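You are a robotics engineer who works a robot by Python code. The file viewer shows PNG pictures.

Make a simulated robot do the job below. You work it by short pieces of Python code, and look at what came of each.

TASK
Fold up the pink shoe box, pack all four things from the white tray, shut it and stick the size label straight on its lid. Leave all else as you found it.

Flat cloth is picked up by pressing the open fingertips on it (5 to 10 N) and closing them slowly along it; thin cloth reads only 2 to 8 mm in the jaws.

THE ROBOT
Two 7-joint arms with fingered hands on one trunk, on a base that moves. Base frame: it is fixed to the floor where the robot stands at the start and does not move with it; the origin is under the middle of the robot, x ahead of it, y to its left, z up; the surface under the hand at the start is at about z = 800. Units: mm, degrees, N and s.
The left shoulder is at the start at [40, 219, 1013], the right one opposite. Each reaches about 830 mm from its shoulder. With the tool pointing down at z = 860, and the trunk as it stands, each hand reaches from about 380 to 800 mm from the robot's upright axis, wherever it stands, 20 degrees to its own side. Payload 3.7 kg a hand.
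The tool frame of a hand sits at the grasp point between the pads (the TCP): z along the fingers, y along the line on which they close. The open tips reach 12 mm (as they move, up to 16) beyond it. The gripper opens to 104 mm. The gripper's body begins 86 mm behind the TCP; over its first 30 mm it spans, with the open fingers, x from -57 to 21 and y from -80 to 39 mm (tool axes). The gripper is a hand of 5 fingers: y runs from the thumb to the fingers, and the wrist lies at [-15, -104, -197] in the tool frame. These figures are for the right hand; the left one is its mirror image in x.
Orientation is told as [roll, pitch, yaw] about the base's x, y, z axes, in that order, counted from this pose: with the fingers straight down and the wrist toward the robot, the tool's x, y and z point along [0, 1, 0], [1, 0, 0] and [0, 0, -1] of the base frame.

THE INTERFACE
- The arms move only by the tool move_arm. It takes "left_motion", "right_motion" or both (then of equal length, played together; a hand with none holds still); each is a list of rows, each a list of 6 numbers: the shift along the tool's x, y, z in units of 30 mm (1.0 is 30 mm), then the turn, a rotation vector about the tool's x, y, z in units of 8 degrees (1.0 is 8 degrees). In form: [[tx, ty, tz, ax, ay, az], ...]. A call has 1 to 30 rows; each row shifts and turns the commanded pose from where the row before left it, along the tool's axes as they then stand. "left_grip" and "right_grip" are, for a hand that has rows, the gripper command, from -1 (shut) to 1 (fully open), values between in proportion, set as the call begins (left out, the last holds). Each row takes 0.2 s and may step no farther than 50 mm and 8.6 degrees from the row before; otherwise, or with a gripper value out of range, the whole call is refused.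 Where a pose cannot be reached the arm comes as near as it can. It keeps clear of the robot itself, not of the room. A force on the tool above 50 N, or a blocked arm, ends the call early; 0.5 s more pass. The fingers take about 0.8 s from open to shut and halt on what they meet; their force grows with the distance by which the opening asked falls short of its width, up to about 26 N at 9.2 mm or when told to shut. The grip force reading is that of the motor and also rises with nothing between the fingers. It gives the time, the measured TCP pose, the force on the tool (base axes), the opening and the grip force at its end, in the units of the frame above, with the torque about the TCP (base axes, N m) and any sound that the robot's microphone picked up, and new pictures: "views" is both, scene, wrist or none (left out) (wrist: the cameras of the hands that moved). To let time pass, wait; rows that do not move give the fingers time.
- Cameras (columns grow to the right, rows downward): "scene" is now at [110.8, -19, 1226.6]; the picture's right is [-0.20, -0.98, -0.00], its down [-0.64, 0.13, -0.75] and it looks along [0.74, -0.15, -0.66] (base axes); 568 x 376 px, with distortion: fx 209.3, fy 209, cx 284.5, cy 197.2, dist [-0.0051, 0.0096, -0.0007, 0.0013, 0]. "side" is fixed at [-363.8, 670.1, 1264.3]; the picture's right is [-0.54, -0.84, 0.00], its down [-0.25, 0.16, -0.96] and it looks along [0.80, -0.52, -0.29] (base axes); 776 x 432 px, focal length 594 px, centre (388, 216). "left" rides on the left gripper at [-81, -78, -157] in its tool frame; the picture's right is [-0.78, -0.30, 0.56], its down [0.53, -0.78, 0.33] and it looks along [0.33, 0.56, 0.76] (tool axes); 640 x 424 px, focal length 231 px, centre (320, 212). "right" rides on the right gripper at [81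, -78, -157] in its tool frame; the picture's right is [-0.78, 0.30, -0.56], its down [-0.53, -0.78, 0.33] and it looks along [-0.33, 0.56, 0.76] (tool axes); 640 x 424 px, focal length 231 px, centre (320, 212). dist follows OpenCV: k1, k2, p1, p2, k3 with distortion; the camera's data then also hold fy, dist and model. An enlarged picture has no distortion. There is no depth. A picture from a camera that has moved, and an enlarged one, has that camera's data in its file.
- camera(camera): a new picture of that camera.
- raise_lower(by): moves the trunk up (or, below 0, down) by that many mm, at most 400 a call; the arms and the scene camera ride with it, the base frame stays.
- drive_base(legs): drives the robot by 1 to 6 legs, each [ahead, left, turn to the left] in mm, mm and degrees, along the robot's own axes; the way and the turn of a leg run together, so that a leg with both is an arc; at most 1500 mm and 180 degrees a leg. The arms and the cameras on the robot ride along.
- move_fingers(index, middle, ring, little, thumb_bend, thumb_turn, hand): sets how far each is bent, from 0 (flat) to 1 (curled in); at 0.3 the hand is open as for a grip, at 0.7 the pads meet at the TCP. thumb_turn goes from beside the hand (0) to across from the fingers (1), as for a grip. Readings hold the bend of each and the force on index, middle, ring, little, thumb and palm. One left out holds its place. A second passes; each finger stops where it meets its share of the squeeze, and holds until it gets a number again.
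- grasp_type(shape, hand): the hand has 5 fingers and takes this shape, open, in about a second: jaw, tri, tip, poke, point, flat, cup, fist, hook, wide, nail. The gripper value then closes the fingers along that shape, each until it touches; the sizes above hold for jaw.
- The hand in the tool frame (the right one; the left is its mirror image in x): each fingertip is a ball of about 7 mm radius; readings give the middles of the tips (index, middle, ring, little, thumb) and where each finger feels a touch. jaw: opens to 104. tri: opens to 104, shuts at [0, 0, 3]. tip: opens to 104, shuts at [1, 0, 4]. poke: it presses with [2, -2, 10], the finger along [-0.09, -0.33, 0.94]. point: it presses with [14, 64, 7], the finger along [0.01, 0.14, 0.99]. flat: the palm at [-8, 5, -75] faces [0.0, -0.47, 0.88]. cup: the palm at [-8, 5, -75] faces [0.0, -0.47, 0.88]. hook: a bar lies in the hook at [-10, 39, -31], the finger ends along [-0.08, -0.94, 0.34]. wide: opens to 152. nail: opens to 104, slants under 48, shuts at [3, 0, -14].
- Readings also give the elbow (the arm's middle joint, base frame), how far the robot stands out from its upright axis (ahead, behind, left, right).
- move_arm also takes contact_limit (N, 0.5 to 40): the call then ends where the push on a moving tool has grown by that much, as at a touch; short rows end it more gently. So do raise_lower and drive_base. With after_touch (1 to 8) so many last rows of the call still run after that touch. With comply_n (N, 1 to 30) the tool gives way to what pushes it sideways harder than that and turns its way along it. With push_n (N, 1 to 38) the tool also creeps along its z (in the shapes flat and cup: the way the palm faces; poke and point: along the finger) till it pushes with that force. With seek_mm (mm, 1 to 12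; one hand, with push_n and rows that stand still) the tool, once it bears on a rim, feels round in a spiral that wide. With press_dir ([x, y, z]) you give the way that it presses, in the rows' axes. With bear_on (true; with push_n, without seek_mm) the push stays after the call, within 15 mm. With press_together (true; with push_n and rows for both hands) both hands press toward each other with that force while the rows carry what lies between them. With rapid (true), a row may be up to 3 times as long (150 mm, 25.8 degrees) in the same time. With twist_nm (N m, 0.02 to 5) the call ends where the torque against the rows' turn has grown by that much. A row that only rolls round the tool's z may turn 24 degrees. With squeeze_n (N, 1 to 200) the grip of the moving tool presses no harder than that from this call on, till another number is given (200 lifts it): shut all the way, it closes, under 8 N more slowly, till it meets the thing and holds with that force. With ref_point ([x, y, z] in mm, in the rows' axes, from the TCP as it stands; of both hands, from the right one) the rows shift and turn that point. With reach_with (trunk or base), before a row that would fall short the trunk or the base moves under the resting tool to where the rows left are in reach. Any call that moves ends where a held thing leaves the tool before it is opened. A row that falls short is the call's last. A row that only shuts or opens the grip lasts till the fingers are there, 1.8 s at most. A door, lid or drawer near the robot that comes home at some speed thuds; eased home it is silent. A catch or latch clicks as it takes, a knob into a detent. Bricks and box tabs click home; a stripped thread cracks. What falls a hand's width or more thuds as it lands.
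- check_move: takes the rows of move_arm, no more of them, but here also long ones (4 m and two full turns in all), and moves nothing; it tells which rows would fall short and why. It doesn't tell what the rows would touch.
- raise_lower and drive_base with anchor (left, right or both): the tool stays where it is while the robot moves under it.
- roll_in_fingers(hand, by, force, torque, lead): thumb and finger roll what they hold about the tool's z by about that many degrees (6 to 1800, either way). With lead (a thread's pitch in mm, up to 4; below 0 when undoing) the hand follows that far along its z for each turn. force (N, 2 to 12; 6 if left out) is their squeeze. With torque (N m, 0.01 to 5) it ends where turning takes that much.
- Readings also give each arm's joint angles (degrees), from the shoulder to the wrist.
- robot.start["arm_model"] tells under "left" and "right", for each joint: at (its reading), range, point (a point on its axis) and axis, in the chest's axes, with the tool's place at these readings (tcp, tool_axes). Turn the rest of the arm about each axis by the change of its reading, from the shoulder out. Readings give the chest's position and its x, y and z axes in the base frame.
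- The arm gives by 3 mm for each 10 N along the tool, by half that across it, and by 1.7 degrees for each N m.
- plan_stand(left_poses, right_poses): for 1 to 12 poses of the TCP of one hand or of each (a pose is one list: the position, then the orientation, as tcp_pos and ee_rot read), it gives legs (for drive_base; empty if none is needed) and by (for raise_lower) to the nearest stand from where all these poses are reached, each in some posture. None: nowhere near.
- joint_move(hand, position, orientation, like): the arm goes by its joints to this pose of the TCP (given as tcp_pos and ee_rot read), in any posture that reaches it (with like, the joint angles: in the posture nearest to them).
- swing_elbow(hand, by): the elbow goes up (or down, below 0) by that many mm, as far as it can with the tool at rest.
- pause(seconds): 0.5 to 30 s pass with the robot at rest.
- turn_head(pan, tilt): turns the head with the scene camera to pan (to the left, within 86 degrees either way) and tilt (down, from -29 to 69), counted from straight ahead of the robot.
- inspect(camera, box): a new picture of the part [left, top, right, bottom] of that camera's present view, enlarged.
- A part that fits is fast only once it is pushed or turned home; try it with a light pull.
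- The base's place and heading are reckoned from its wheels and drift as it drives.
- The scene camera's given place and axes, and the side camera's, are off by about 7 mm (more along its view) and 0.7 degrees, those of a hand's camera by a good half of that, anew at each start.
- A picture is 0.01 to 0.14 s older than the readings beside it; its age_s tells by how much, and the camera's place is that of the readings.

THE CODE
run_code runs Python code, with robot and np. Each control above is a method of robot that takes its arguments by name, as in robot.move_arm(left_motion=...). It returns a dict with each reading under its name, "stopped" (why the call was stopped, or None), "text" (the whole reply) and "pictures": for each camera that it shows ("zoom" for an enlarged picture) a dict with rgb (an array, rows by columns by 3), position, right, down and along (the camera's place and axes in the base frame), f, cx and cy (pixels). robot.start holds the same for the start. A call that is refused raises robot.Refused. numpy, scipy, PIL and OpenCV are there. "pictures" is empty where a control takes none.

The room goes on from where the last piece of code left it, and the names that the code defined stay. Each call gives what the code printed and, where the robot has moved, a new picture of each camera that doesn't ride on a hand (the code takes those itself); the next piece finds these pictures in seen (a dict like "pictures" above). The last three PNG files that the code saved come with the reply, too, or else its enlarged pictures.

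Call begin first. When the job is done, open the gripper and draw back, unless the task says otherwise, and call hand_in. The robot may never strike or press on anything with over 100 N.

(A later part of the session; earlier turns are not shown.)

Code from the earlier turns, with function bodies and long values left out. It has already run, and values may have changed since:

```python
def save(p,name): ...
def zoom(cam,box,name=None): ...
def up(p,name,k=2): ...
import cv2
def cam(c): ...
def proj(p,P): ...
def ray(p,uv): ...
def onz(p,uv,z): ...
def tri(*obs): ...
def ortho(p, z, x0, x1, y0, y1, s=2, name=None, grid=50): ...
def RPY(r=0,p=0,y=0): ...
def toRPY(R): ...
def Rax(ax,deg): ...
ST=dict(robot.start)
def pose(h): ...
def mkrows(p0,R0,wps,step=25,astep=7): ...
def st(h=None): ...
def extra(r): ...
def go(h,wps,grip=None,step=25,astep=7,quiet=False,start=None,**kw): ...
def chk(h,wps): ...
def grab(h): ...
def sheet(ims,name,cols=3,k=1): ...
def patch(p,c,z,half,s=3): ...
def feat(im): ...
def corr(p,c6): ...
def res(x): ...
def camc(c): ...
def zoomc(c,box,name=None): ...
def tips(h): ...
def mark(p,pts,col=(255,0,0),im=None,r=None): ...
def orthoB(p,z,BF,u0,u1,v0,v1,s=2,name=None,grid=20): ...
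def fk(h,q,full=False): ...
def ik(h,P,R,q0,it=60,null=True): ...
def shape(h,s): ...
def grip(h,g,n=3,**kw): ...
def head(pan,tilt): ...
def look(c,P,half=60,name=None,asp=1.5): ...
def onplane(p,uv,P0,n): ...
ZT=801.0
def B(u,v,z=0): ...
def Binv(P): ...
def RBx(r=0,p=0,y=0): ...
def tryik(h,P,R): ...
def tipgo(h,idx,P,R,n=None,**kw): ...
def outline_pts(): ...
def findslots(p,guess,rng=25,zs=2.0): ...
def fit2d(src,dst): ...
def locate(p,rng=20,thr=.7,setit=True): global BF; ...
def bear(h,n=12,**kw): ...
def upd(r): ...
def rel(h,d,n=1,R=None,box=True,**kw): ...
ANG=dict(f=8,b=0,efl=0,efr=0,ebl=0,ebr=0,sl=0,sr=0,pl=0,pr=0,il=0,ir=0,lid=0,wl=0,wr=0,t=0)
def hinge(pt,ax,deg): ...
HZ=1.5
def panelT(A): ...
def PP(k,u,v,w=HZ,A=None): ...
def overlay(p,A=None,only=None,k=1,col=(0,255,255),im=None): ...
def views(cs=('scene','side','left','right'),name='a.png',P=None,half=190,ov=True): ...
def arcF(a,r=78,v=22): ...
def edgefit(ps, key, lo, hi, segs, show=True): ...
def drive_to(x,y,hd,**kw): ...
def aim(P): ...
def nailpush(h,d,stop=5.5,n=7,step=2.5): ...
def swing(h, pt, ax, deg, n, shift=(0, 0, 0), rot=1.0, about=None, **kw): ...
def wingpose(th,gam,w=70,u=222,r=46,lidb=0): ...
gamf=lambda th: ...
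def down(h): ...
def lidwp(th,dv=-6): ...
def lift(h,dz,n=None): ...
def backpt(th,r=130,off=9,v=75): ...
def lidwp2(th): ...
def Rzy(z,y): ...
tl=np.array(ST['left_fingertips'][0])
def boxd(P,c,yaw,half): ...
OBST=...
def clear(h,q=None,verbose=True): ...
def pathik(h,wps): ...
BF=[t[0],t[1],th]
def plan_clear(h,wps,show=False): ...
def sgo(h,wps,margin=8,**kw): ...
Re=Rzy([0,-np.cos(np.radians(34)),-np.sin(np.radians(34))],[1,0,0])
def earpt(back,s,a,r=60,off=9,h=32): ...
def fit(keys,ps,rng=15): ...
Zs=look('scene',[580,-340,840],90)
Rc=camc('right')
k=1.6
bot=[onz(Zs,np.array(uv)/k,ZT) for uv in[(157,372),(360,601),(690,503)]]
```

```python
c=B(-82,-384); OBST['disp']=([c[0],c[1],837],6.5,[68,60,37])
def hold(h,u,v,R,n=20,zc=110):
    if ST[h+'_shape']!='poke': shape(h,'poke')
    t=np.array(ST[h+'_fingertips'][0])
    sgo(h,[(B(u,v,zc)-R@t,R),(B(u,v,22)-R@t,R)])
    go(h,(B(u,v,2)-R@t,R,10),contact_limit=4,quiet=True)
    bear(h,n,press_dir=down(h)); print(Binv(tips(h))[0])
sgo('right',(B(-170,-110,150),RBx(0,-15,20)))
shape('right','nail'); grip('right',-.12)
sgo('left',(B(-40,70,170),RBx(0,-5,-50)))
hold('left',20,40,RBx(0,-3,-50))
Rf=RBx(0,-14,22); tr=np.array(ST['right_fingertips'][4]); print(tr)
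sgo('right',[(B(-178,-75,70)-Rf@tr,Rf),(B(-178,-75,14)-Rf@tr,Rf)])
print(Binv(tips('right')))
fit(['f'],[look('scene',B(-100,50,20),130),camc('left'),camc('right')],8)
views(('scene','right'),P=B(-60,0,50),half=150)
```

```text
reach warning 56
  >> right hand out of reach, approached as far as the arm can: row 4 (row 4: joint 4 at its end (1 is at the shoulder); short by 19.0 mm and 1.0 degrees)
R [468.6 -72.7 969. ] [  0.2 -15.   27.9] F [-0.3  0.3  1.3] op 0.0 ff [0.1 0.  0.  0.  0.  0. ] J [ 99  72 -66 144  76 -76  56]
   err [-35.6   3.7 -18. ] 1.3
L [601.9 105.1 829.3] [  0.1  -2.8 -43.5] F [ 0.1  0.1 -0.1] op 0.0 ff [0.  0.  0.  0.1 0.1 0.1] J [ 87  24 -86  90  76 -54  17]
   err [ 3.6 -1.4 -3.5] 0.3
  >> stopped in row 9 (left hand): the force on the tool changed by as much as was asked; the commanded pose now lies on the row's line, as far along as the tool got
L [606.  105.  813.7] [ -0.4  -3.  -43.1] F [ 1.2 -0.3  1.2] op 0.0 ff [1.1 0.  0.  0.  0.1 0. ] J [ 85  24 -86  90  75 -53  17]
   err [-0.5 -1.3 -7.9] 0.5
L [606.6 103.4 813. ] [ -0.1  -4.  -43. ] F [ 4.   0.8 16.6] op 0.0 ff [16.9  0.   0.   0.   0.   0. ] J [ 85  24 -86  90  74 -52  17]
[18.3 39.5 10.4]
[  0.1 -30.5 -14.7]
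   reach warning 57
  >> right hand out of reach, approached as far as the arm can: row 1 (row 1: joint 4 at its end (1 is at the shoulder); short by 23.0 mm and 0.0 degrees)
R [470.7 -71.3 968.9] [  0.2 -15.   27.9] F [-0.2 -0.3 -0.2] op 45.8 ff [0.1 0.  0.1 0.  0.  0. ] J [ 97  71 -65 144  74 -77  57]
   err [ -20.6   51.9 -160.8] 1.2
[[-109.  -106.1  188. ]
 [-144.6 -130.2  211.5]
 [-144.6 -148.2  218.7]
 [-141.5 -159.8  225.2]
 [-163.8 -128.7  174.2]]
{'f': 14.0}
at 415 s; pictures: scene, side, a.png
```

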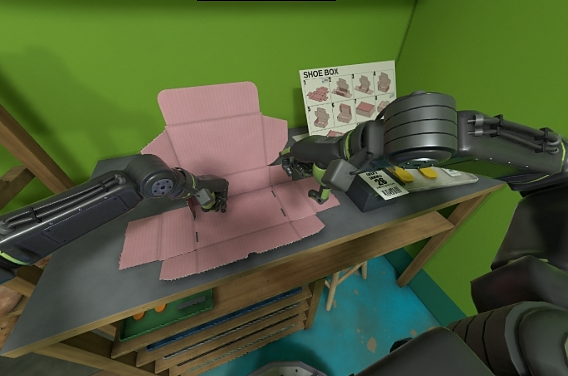

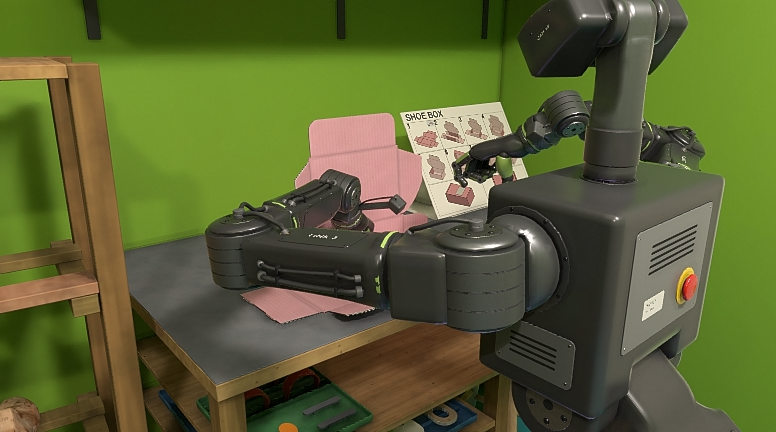

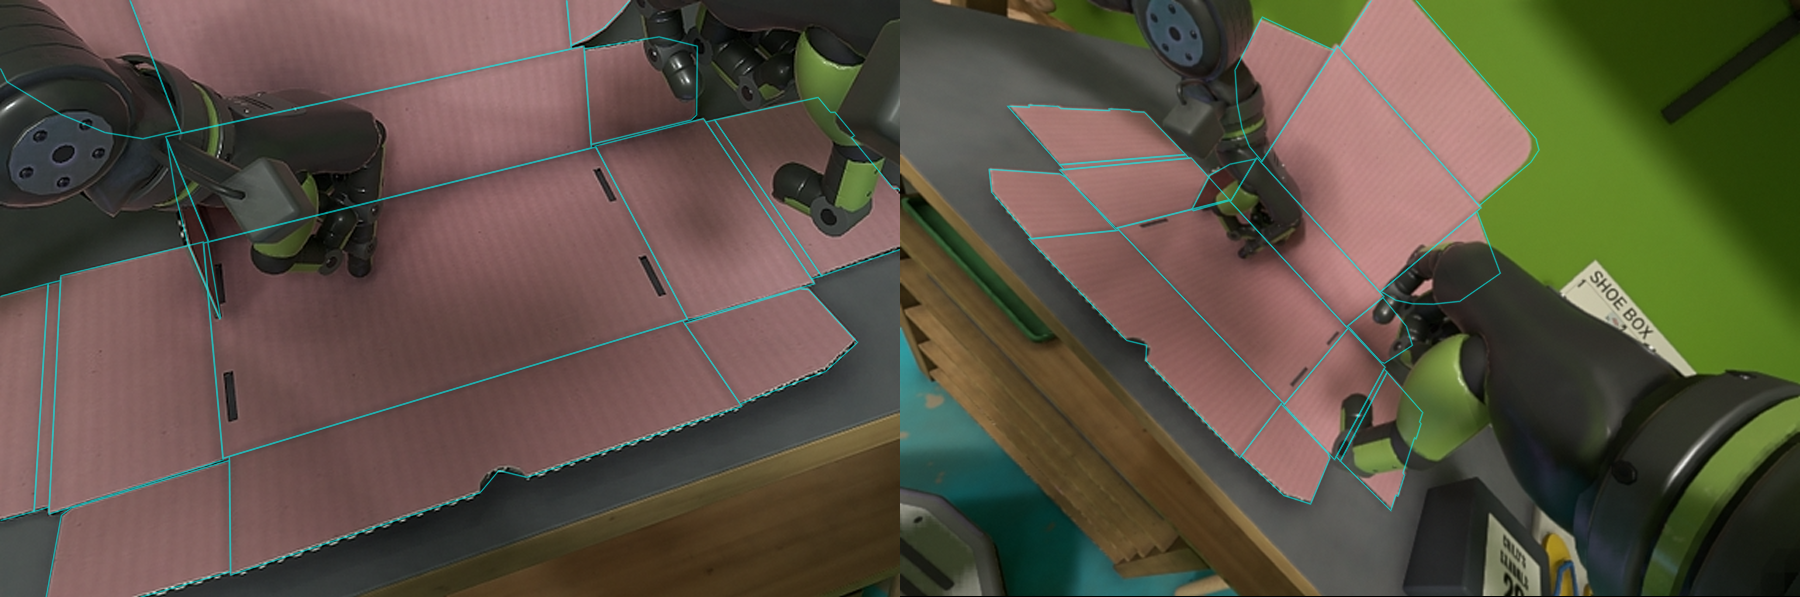

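```python
sgo('right',(B(-20,-230,170),RBx(0,-10,40)))
shape('right','poke'); tr=np.array(ST['right_fingertips'][0]); print(tr)
ReR=Rzy([0,np.cos(np.radians(45)),-np.sin(np.radians(45))],[1,0,0])
w=[(B(50,-230,130)-ReR@tr,ReR),(B(70,-222,70)-ReR@tr,ReR),(B(97,-212,40)-ReR@tr,ReR)]
plan_clear('right',w+[(earpt(1,-1,a)-ReR@tr,ReR) for a in (-4,45,90,138)],True)
sgo('right',w)
sgo('right',(earpt(1,-1,-4)-ReR@tr,ReR,8),contact_limit=3); clear('right')
for a0,a1 in((-4,30),(30,80),(80,136)):
    r=sgo('right',[(earpt(1,-1,a)-ReR@tr,ReR,1) for a in np.linspace(a0,a1,10)[1:]],contact_limit=4); print(Binv(tips('right'))[0],ST['right_finger forces'],ST['right_force'])
    if r['stopped']: break
ANG['ebr']=a1
if not r['stopped']:
    sgo('right',[(earpt(1,-1,a)-ReR@tr,ReR,1) for a in np.linspace(136,70,9)[1:]])
    rel('right',[-20,-25,40],3,quiet=True)
    ANG['ebr']=90; fit(['ebr','b','lid','ebr'],[look('scene',B(40,-50,100),190),camc('right'),camc('left')])
views(('scene','right'),P=B(40,-100,50),half=150)
```

```text
[2.4 3.6 3.6]
plan (28, 'wrist', 'disp') reach err 0.0 [ 75.  62. -81. 105.  79. -32.  62.]
right clear [(32, 'wrist', 'disp'), (37, 'fore', 'disp'), (65, 'wrist', 'table')] elbow [ 348. -399.  973.]
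[  55.9 -177.3   33.7] [1.2, 0.1, 0.1, 0.1, 0.1, 0.1] [0.7, -0.1, -1.0]
[  18.4 -139.3   36.6] [0.7, 0.0, 0.0, 0.0, 0.0, 0.1] [0.1, 0.1, -0.2]
[ 29.3 -84.1  36.4] [0.9, 0.0, 0.1, 0.1, 0.0, 0.1] [0.0, -1.0, -0.2]
{'ebr': 90.0, 'b': 92.0, 'lid': -3.0}
at 435 s; pictures: scene, side, a.png
```

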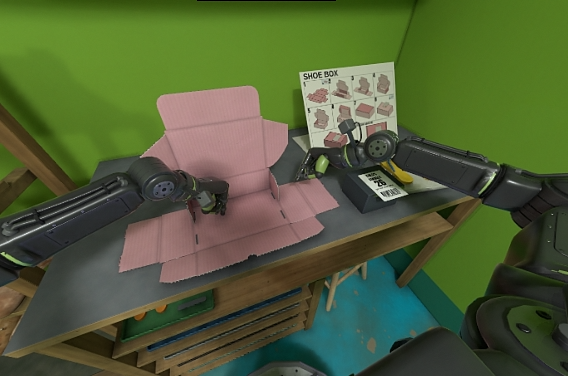

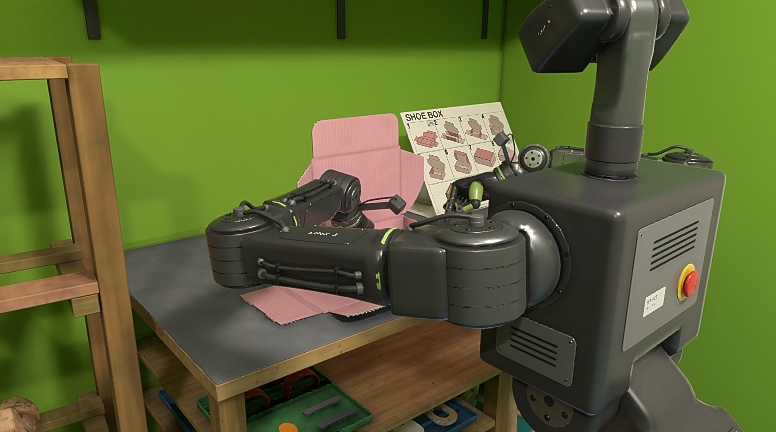

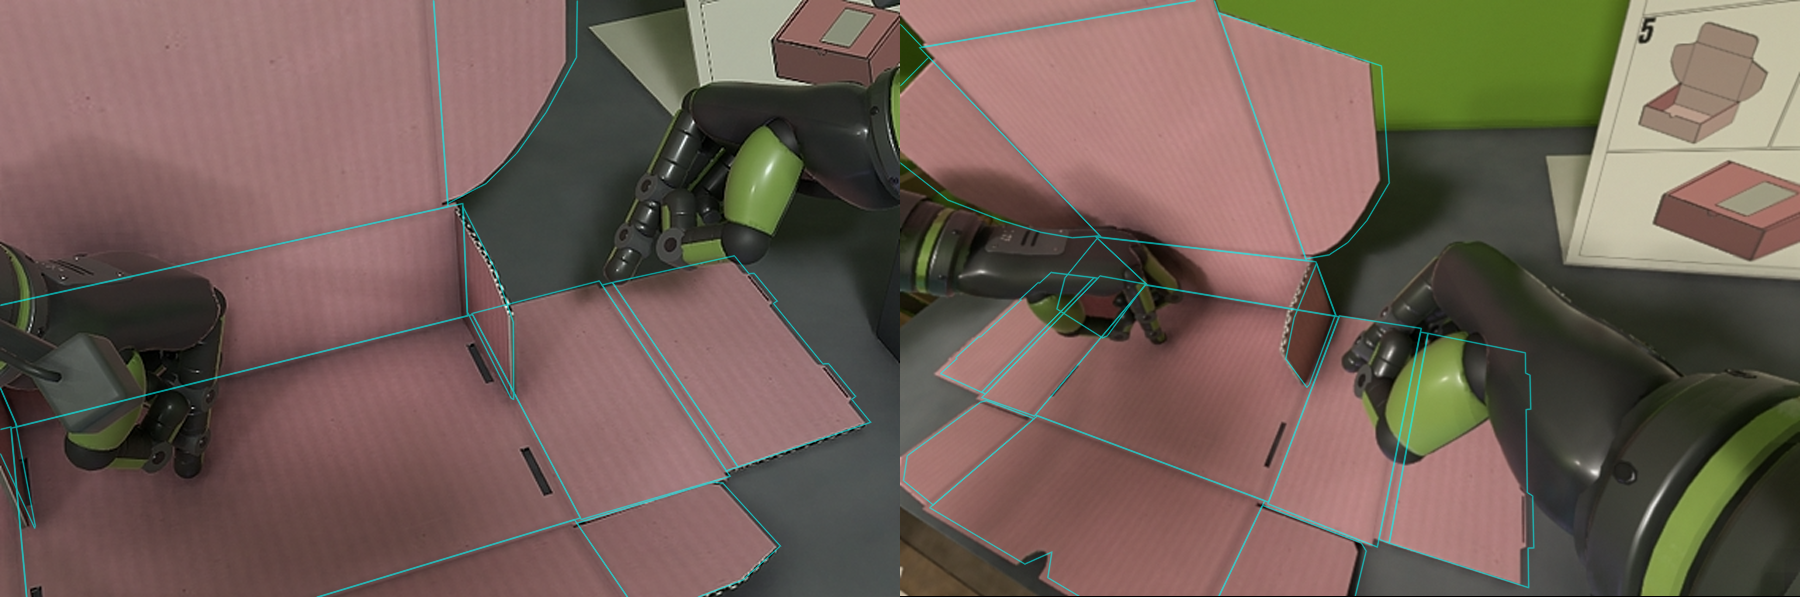

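```python
locate(look('scene',B(0,0,0),130),8,thr=.8); ANG['b']=90
sgo('right',(earpt(1,-1,72)-ReR@tr,ReR))
r=sgo('right',[(earpt(1,-1,a)-ReR@tr,ReR,1) for a in np.linspace(72,141,13)[1:]],contact_limit=4)
sgo('right',[(earpt(1,-1,a)-ReR@tr,ReR,1) for a in np.linspace(141,75,9)[1:]])
rel('right',[-20,-25,50],3,quiet=True)
ANG['ebr']=90; fit(['ebr','b','lid','ebr'],[look('scene',B(40,-50,100),190),camc('right'),camc('left')])
views(('scene','right'),P=B(40,-100,50),half=150)
sgo('right',(B(-50,-190,190),RBx(0,-15,25)))
r=upd(robot.drive_base(legs=[[-55,10,-6]],anchor='left')); extra(r); print(ST['robot x, y, heading']); st()
```

```text
[([38.6, 118.5], 0.81), ([-44.9, 118.8], 0.92), ([39.6, -113.8], 0.87), ([-43.9, -114.1], 0.94)]
BF [586.1  62.    6.9] [0.8 0.3 0.6 0.5]
{'ebr': 92.0, 'b': 80.0, 'lid': 10.0}
[14.2, 55.7, 2.8]
L [606.9 102.  812.3] [  0.   -3.7 -43. ] F [-0.5  2.1 20.2] op 0.0 ff [20.   0.   0.   0.1  0.   0.1] J [ 84  26 -84  80  77 -52  10]
R [ 482.8 -178.5  990.1] [  0.3 -15.3  25.6] F [-0.1  0.3 -0.3] op 0.0 ff [0.  0.1 0.  0.  0.1 0. ] J [ 92  76 -65 123  83 -65  28]
at 447 s; pictures: scene, side, a.png
```

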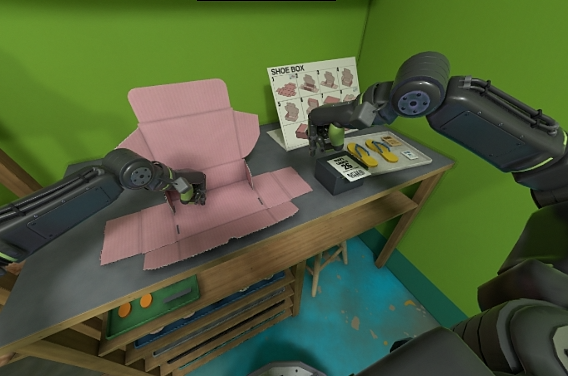

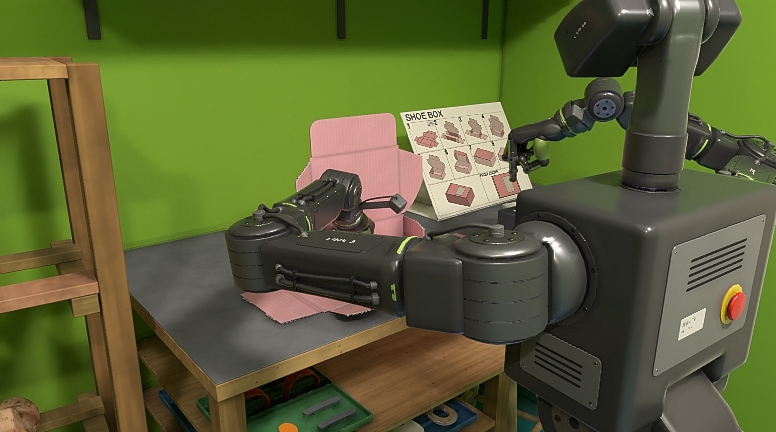

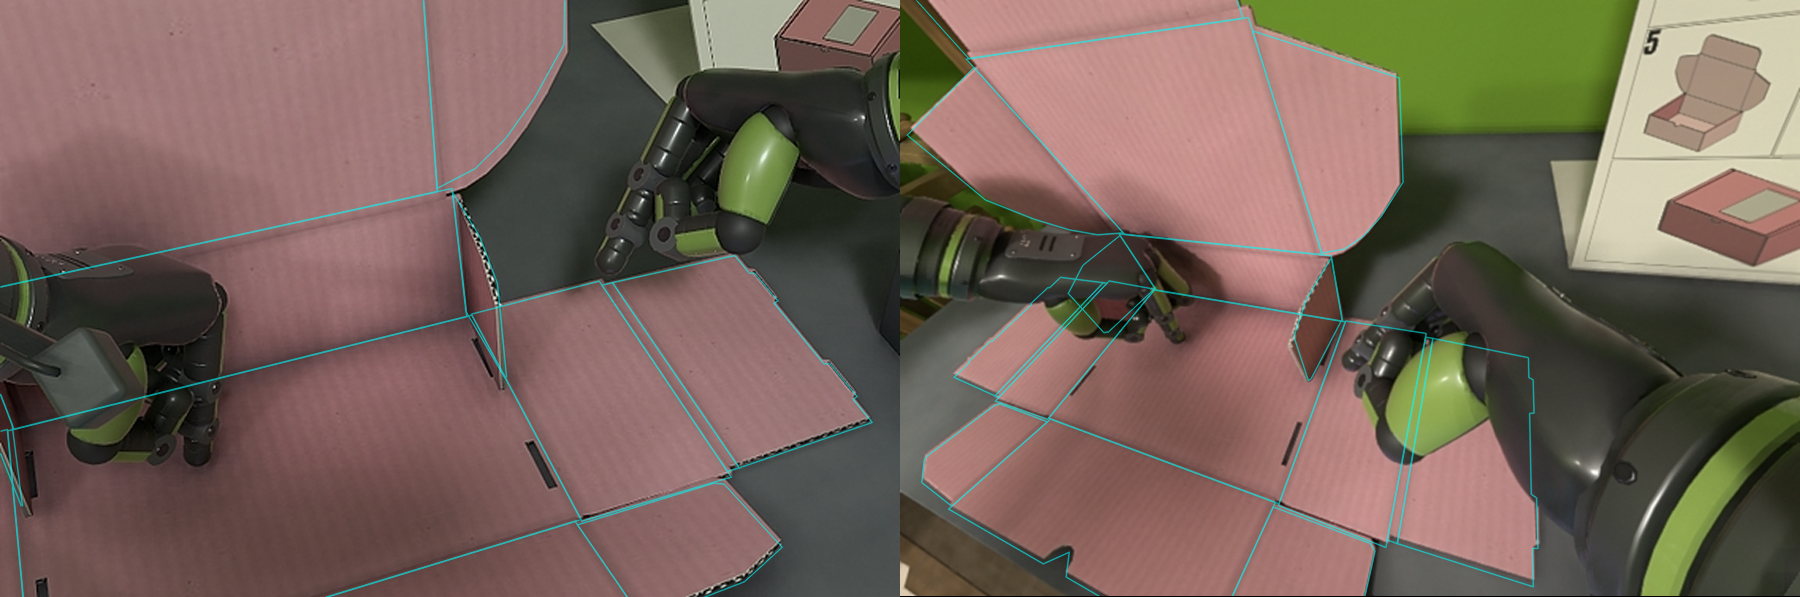

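```python
ANG.update(b=88,lid=-3,ebr=93)
aim(B(-40,0,30))
locate(look('scene',B(0,0,0),130),8,thr=.8)
shape('right','nail'); grip('right',-.12)
Rf=RBx(0,-12,22); tr=np.array(ST['right_fingertips'][4])
def fpt(a,r=64,v=-72,off=10):
    A=dict(ANG);A['f']=a; return PP('f',-79-r,v,HZ-off,A)
print(Binv(fpt(14)))
plan_clear('right',[(B(-178,-75,70)-Rf@tr,Rf),(B(-178,-75,14)-Rf@tr,Rf)]+[(fpt(a)-Rf@tr,Rf) for a in(20,60,90,118)],True)
sgo('right',[(B(-178,-75,70)-Rf@tr,Rf),(B(-176,-75,20)-Rf@tr,Rf)])
sgo('right',[(B(-170,-74,11.5)-Rf@tr,Rf,4),(fpt(17)-Rf@tr,Rf,6)],contact_limit=4)
print(Binv(tips('right')),ST['right_finger forces'])
for a0,a1 in((17,50),(50,85),(85,118)):
    r=sgo('right',[(fpt(a)-Rf@tr,Rf,1) for a in np.linspace(a0,a1,9)[1:]],contact_limit=8); print(Binv(tips('right'))[4],ST['right_finger forces'],ST['right_force'])
    if r['stopped']: break
ANG['f']=a1; fit(['f'],[look('scene',B(-60,50,40),150),camc('left'),camc('right')],10)
views(('scene','right'),P=B(-40,0,50),half=150)
```

```text
[([44.3, 114.8], 0.79), ([-39.3, 115.5], 0.91), ([44.3, -117.1], 0.8), ([-39.3, -117.5], 0.93)]
BF [588.6  61.5   7. ] [0.5 0.4 0.3]
[-143.5  -72.     7.3]
plan (60, 'wrist', 'table') reach err 0.0 [ 82.  42. -80. 108.  53. -60.  47.]
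R [489.2 -13.4 801.8] [  0.4 -12.   29.1] F [-0.7 -0.4  0.6] op 46.3 ff [0.  0.1 0.  0.  0.5 0. ] J [ 74  50 -82 126  40 -62  58]
   err [-3.6  1.6  1.7] 0.4
[[ -83.2  -51.3   21.4]
 [-116.7  -76.1   45.4]
 [-115.3  -92.8   52.9]
 [-112.4 -105.5   59.2]
 [-138.7  -74.8    8.6]] [0.0, 0.1, 0.0, 0.0, 0.5, 0.0]
[-126.5  -73.7   42.3] [0.1, 0.0, 0.0, 0.0, 4.4, 0.1] [-1.0, -2.4, -4.6]
[-93.3 -70.3  66.1] [0.0, 0.0, 0.0, 0.0, 3.9, 0.1] [-3.0, -0.5, -2.6]
[-59.4 -70.   63.8] [0.1, 0.1, 0.1, 0.1, 4.0, 0.1] [-4.8, 0.2, -0.6]
{'f': 116.0}
at 466 s; pictures: scene, side, a.png
```

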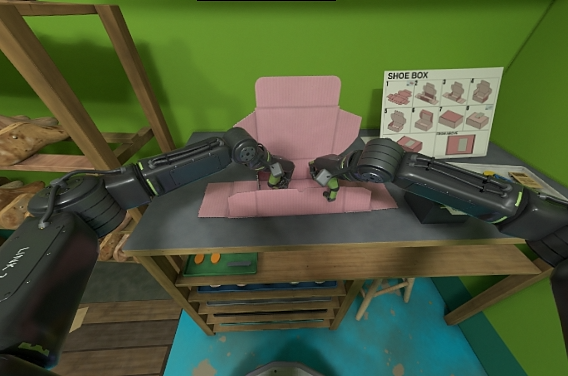

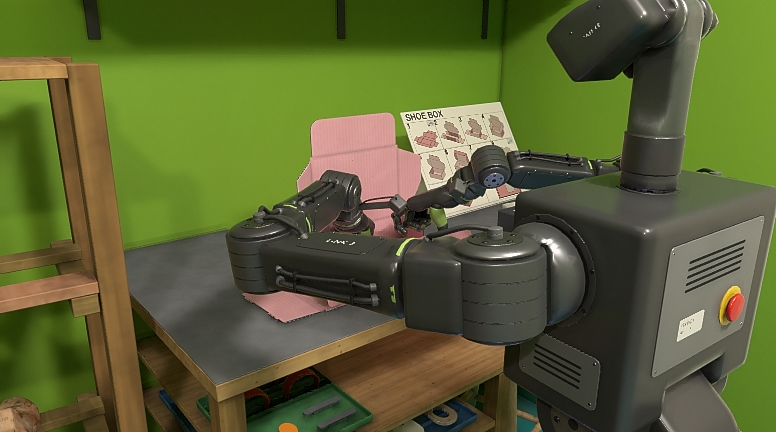

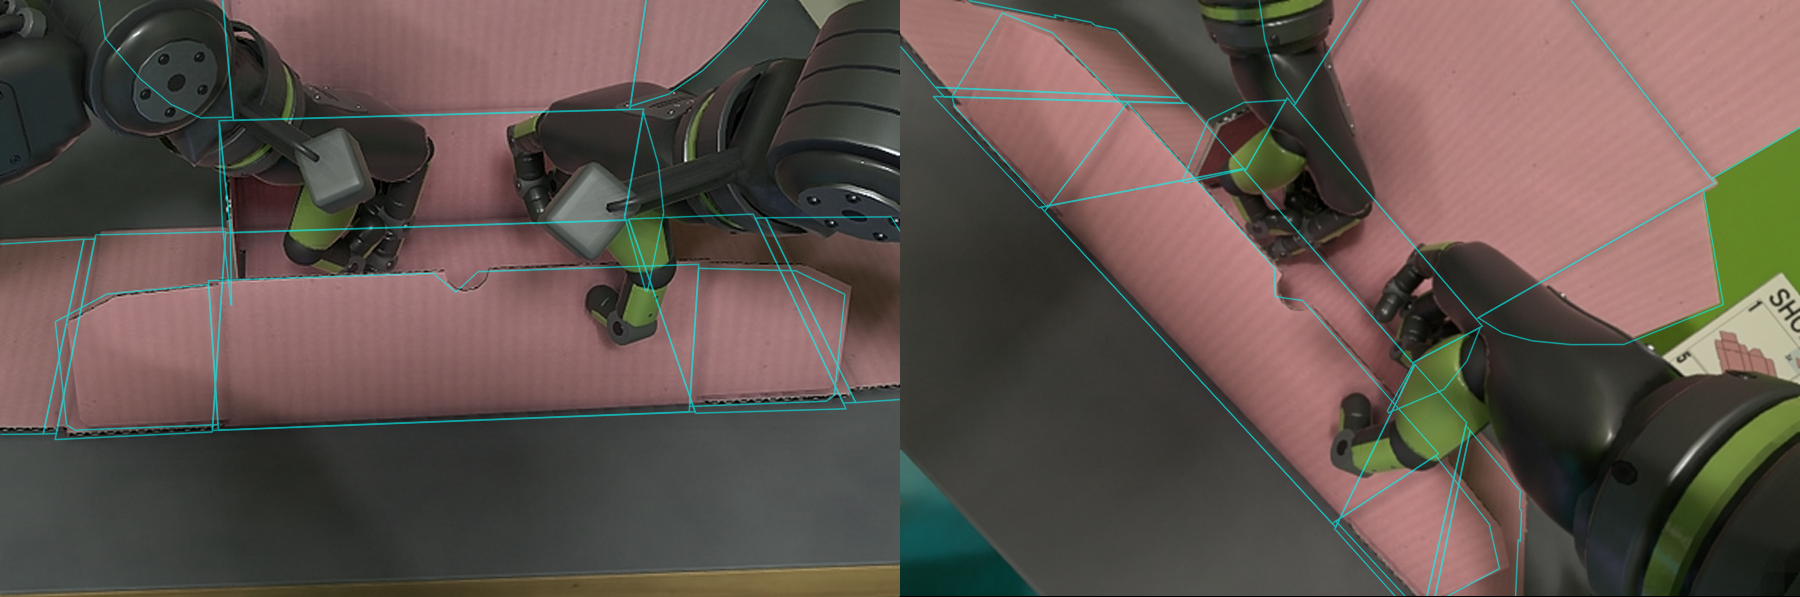

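```python
sgo('right',[(fpt(a)-Rf@tr,Rf,1) for a in np.linspace(118,66,8)[1:]])
rel('right',[-6,-10,70],5,quiet=True)
def escore(ps,Gs,A,bf,segs):
    T=panelT(A); Rz=Rax('z',bf[2]); t=np.linspace(.05,.95,15)[:,None]; sc=0
    P=np.array([(np.c_[np.array(a)*(1-t)+np.array(b)*t,np.full(15,HZ),np.ones(15)]@T[n].T)[:,:3] for n,(a,b) in segs])@Rz.T+[bf[0],bf[1],ZT]
    for p,g in zip(ps,Gs):
        uv=proj(p,P); d=uv[:,-1]-uv[:,0]; nn=np.c_[-d[:,1],d[:,0]]/np.maximum(1e-6,np.linalg.norm(d,axis=1))[:,None]
        dep=np.maximum(30,((P.mean(1)-p['position'])@p['along'])); nn=nn*np.clip(2.2*p['f']/dep,2,7)[:,None]
        f=lambda q:cv2.remap(g,(q[...,0]-.5).astype(np.float32),(q[...,1]-.5).astype(np.float32),cv2.INTER_LINEAR,borderMode=cv2.BORDER_REPLICATE)
        D=np.abs(f(uv+nn[:,None])-f(uv-nn[:,None])); H,W=g.shape[:2]; ok=(uv[...,0]>0)&(uv[...,0]<W)&(uv[...,1]>0)&(uv[...,1]<H)
        sc+=(np.median(D*ok,axis=1)).sum()
    return sc
def pinkimg(p):
    im=p['rgb'].astype(np.float32); return cv2.GaussianBlur(np.clip((im[...,0]-im[...,1])/(im[...,0]+12)*300,0,70)*np.clip((im[...,2]/(im[...,1]+1)-.6)*4,0,1),(0,0),1.5)
def flatsegs(sides=(1,-1)):
    o=[]
    for s in sides:
        n='l' if s>0 else 'r'
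        o+=[('i'+n,((-77,210*s),(-74,283*s))),('i'+n,((77,210*s),(74,283*s))),('i'+n,((-25,285*s),(25,285*s))),('i'+n,((-73,285*s),(-57,285*s))),('i'+n,((57,285*s),(73,285*s))),('s'+n,((-80,126*s),(-81,200*s))),('s'+n,((80,126*s),(81,200*s)))]
    return o
def fitpose(ps,segs,rng=10,ar=3):
    global BF
    Gs=[pinkimg(p) for p in ps]; best=np.array(BF,float); s0=escore(ps,Gs,ANG,best,segs)
    for stp,n in((rng/3,3),(rng/8,2),(.4,2)):
        c=[(escore(ps,Gs,ANG,best+[i*stp,j*stp,k*stp*ar/rng],segs),i,j,k) for i in range(-n,n+1) for j in range(-n,n+1) for k in range(-n,n+1)]
        s,i,j,k=max(c); best=best+[i*stp,j*stp,k*stp*ar/rng]
    print('BF',best,'was',np.array(BF),round(s0),round(s)); BF=list(best)
ps=[look('scene',B(0,0,30),210),camc('right'),camc('left')]
fitpose(ps,flatsegs())
ANG['f']=82; fit(['f'],ps,12)
views(('scene','right','left'),P=B(-20,0,50),half=200)
```

```text
BF [594.9  58.2   7.9] was [588.6  61.5   7. ] 562 1235
{'f': 73.0}
at 470 s; pictures: scene, side, a.png
```

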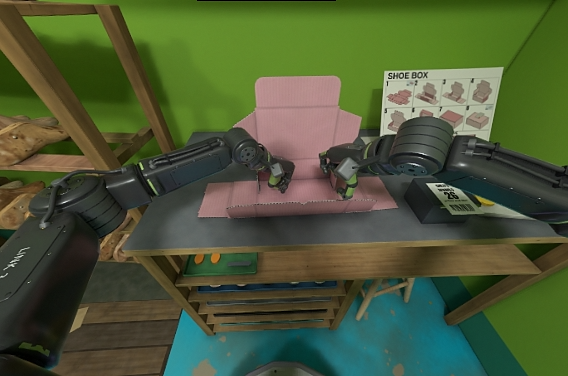

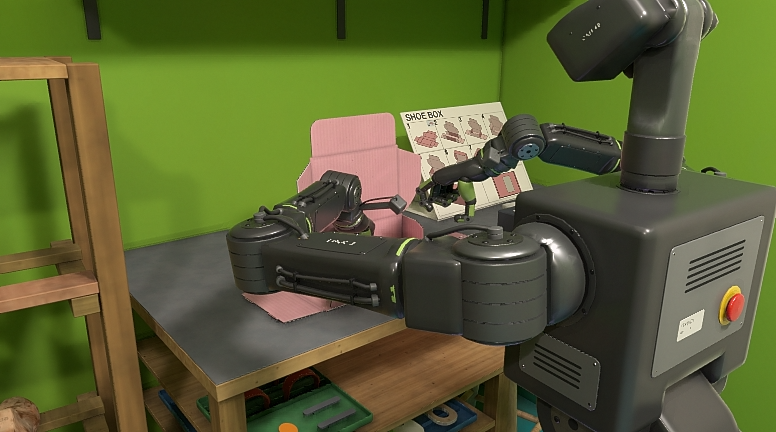

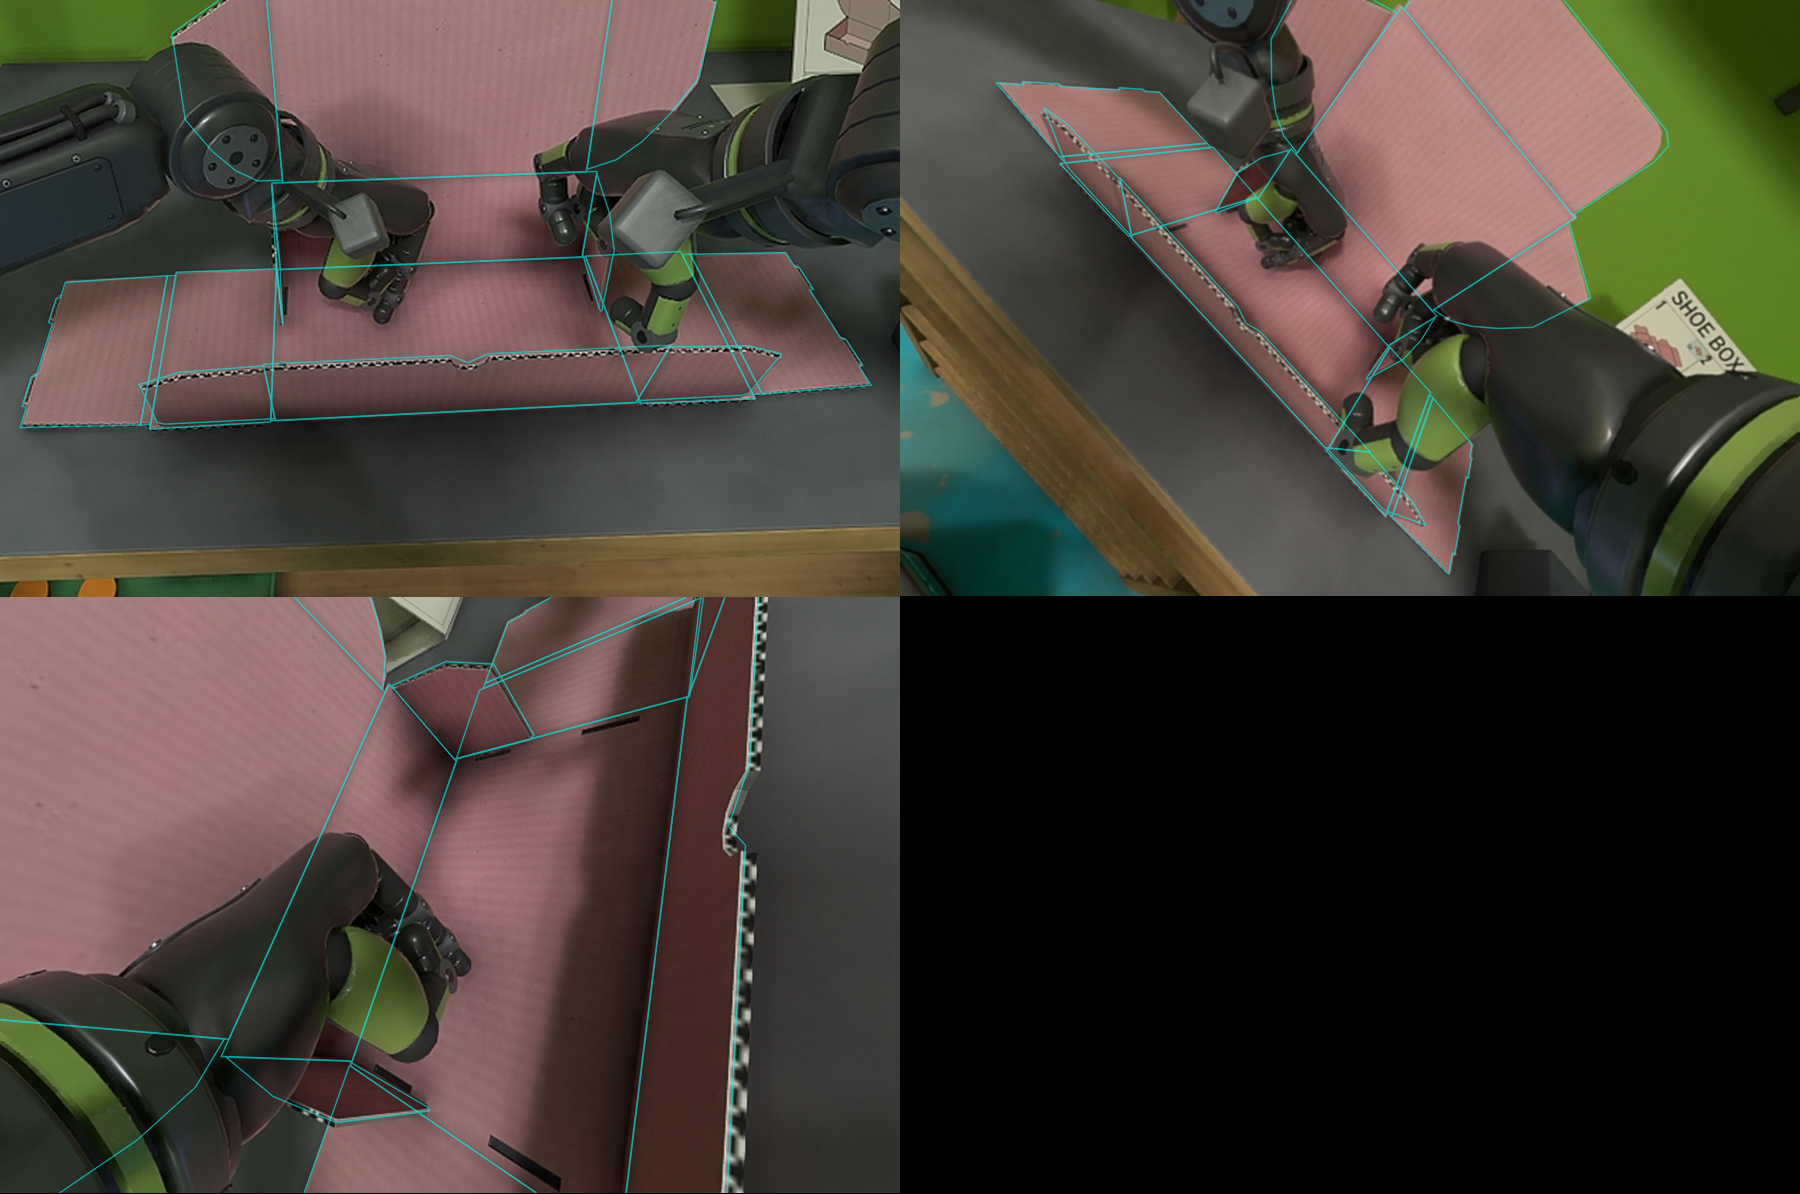

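```python
Rf=RBx(0,-12,22)
sgo('right',[(fpt(60)-Rf@tr+[0,0,40],Rf),(fpt(62)-Rf@tr,Rf)])
r=sgo('right',[(fpt(a)-Rf@tr,Rf,1) for a in np.linspace(62,110,8)[1:]])
r=sgo('right',[(fpt(a)-Rf@tr,Rf,1) for a in np.linspace(110,125,4)[1:]],contact_limit=6); print(Binv(tips('right'))[4],ST['right_finger forces'],ST['right_force'],ST['left_finger forces'])
sgo('right',[(fpt(a)-Rf@tr,Rf,1) for a in np.linspace(125,72,8)[1:]])
rel('right',[-6,-10,70],5,quiet=True)
ps=[look('scene',B(0,0,30),210),camc('right'),camc('left')]
fitpose(ps,flatsegs())
ANG['f']=84; fit(['f'],ps,12)
views(('scene','right'),P=B(-20,0,50),half=200)
```

```text
[-48.  -71.4  61.4] [0.0, 0.0, 0.0, 0.0, 3.9, 0.0] [-4.4, 0.5, 1.1] [20.1, 0.0, 0.0, 0.0, 0.0, 0.1]
BF [595.3  58.6   7.9] was [594.9  58.2   7.9] 1179 1190
{'f': 85.0}
at 478 s; pictures: scene, side, a.png
```

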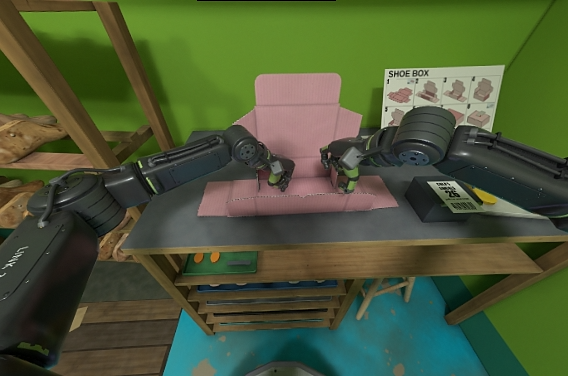

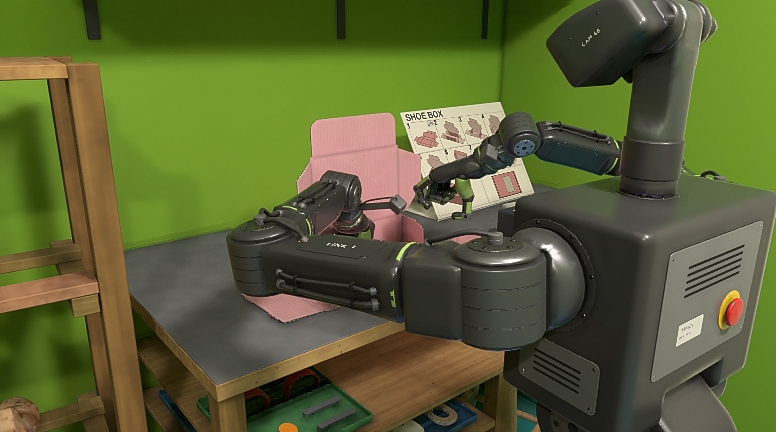

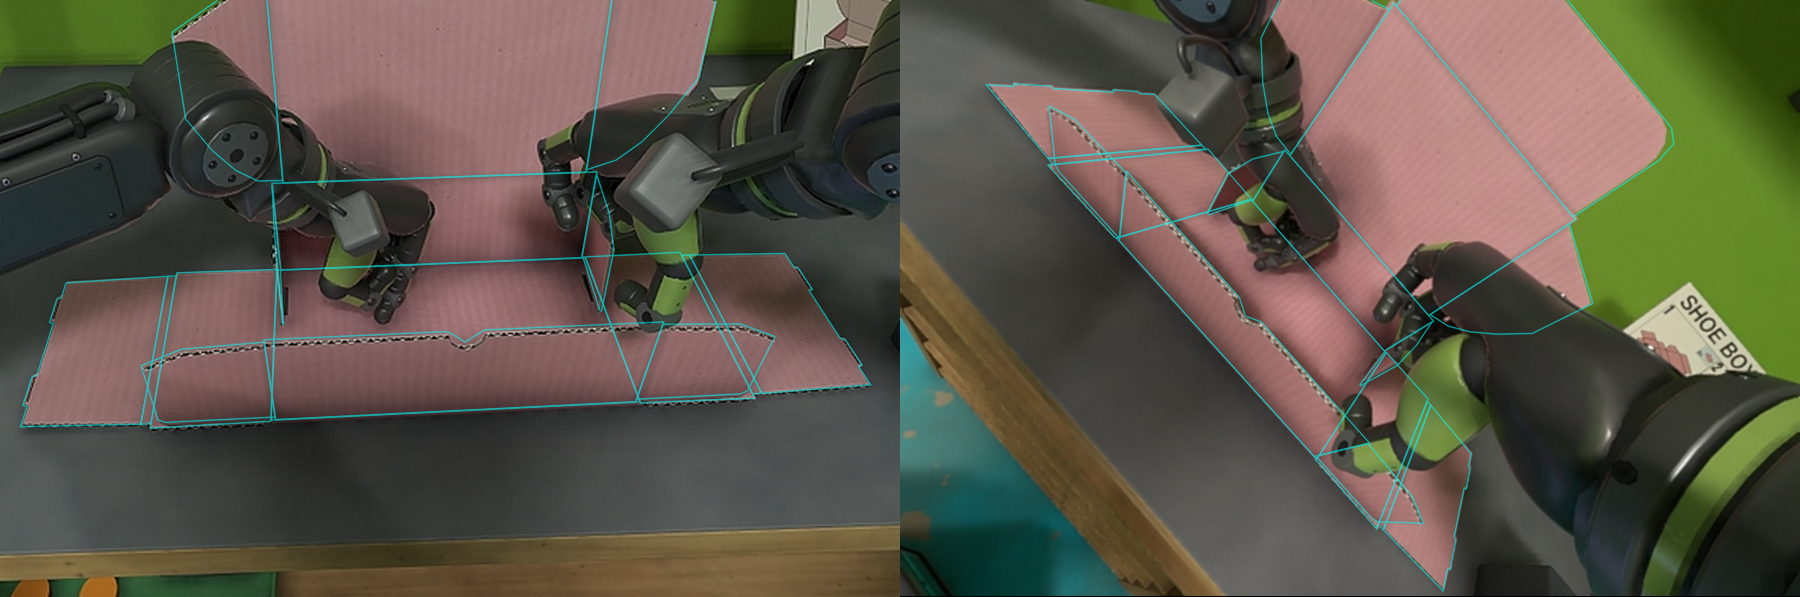

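```python
ANG['f']=84
sgo('right',(B(-130,-190,150),RBx(0,-20,40)))
shape('right','poke'); tr=np.array(ST['right_fingertips'][0])
def Rear(s,yaw,tilt=45):
    y=np.radians(yaw);t=np.radians(tilt)
    return Rzy([np.sin(y)*np.cos(t),-s*np.cos(y)*np.cos(t),-np.sin(t)],[np.cos(y),s*np.sin(y),0])
def fearw(s,a,t):
    R=Rear(s,float(np.interp(a,[20,120],[42,0]))); return (earpt(0,s,a)-R@t,R,1)
w=[(B(-115,-195,70)-Rear(-1,42)@tr,Rear(-1,42)),fearw(-1,-12,tr)[:2]]
plan_clear('right',w+[fearw(-1,a,tr) for a in (20,45,90,120,140)],True)
sgo('right',w)
for a0,a1 in((-12,30),(30,80),(80,140)):
    if a0==30: ANG['f']=88
    r=sgo('right',[fearw(-1,a,tr) for a in np.linspace(a0,a1,11)[1:]],contact_limit=4); print(Binv(tips('right'))[0],ST['right_finger forces'],ST['right_force'])
    if r['stopped']: break
ANG['efr']=a1
if not r['stopped']:
    sgo('right',[fearw(-1,a,tr) for a in np.linspace(140,72,9)[1:]])
    rel('right',[0,-25,50],3,quiet=True)
    ps=[look('scene',B(0,0,30),210),camc('right'),camc('left')]; fitpose(ps,flatsegs(),6,2)
    ANG['efr']=90; fit(['efr','f','efr'],ps)
views(('scene','right','left'),P=B(-20,-100,50),half=150)
```

```text
plan (51, 'fore', 'disp') reach err 0.0 [ 78.  55. -82. 100.  87. -34.  54.]
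[ -62.5 -176.2   36.7] [1.2, 0.0, 0.1, 0.0, 0.0, 0.0] [-1.2, 0.1, -0.1]
[ -29.2 -137.3   38.8] [0.9, 0.0, 0.0, 0.0, 0.0, 0.0] [0.8, -0.5, 0.2]
[-45.9 -82.7  39.2] [1.1, 0.1, 0.0, 0.0, 0.0, 0.1] [0.5, -1.5, 0.3]
BF [592.9  59.7   7.6] was [595.3  58.6   7.9] 695 908
{'efr': 93.0, 'f': 78.0}
at 496 s; pictures: scene, side, a.png
```

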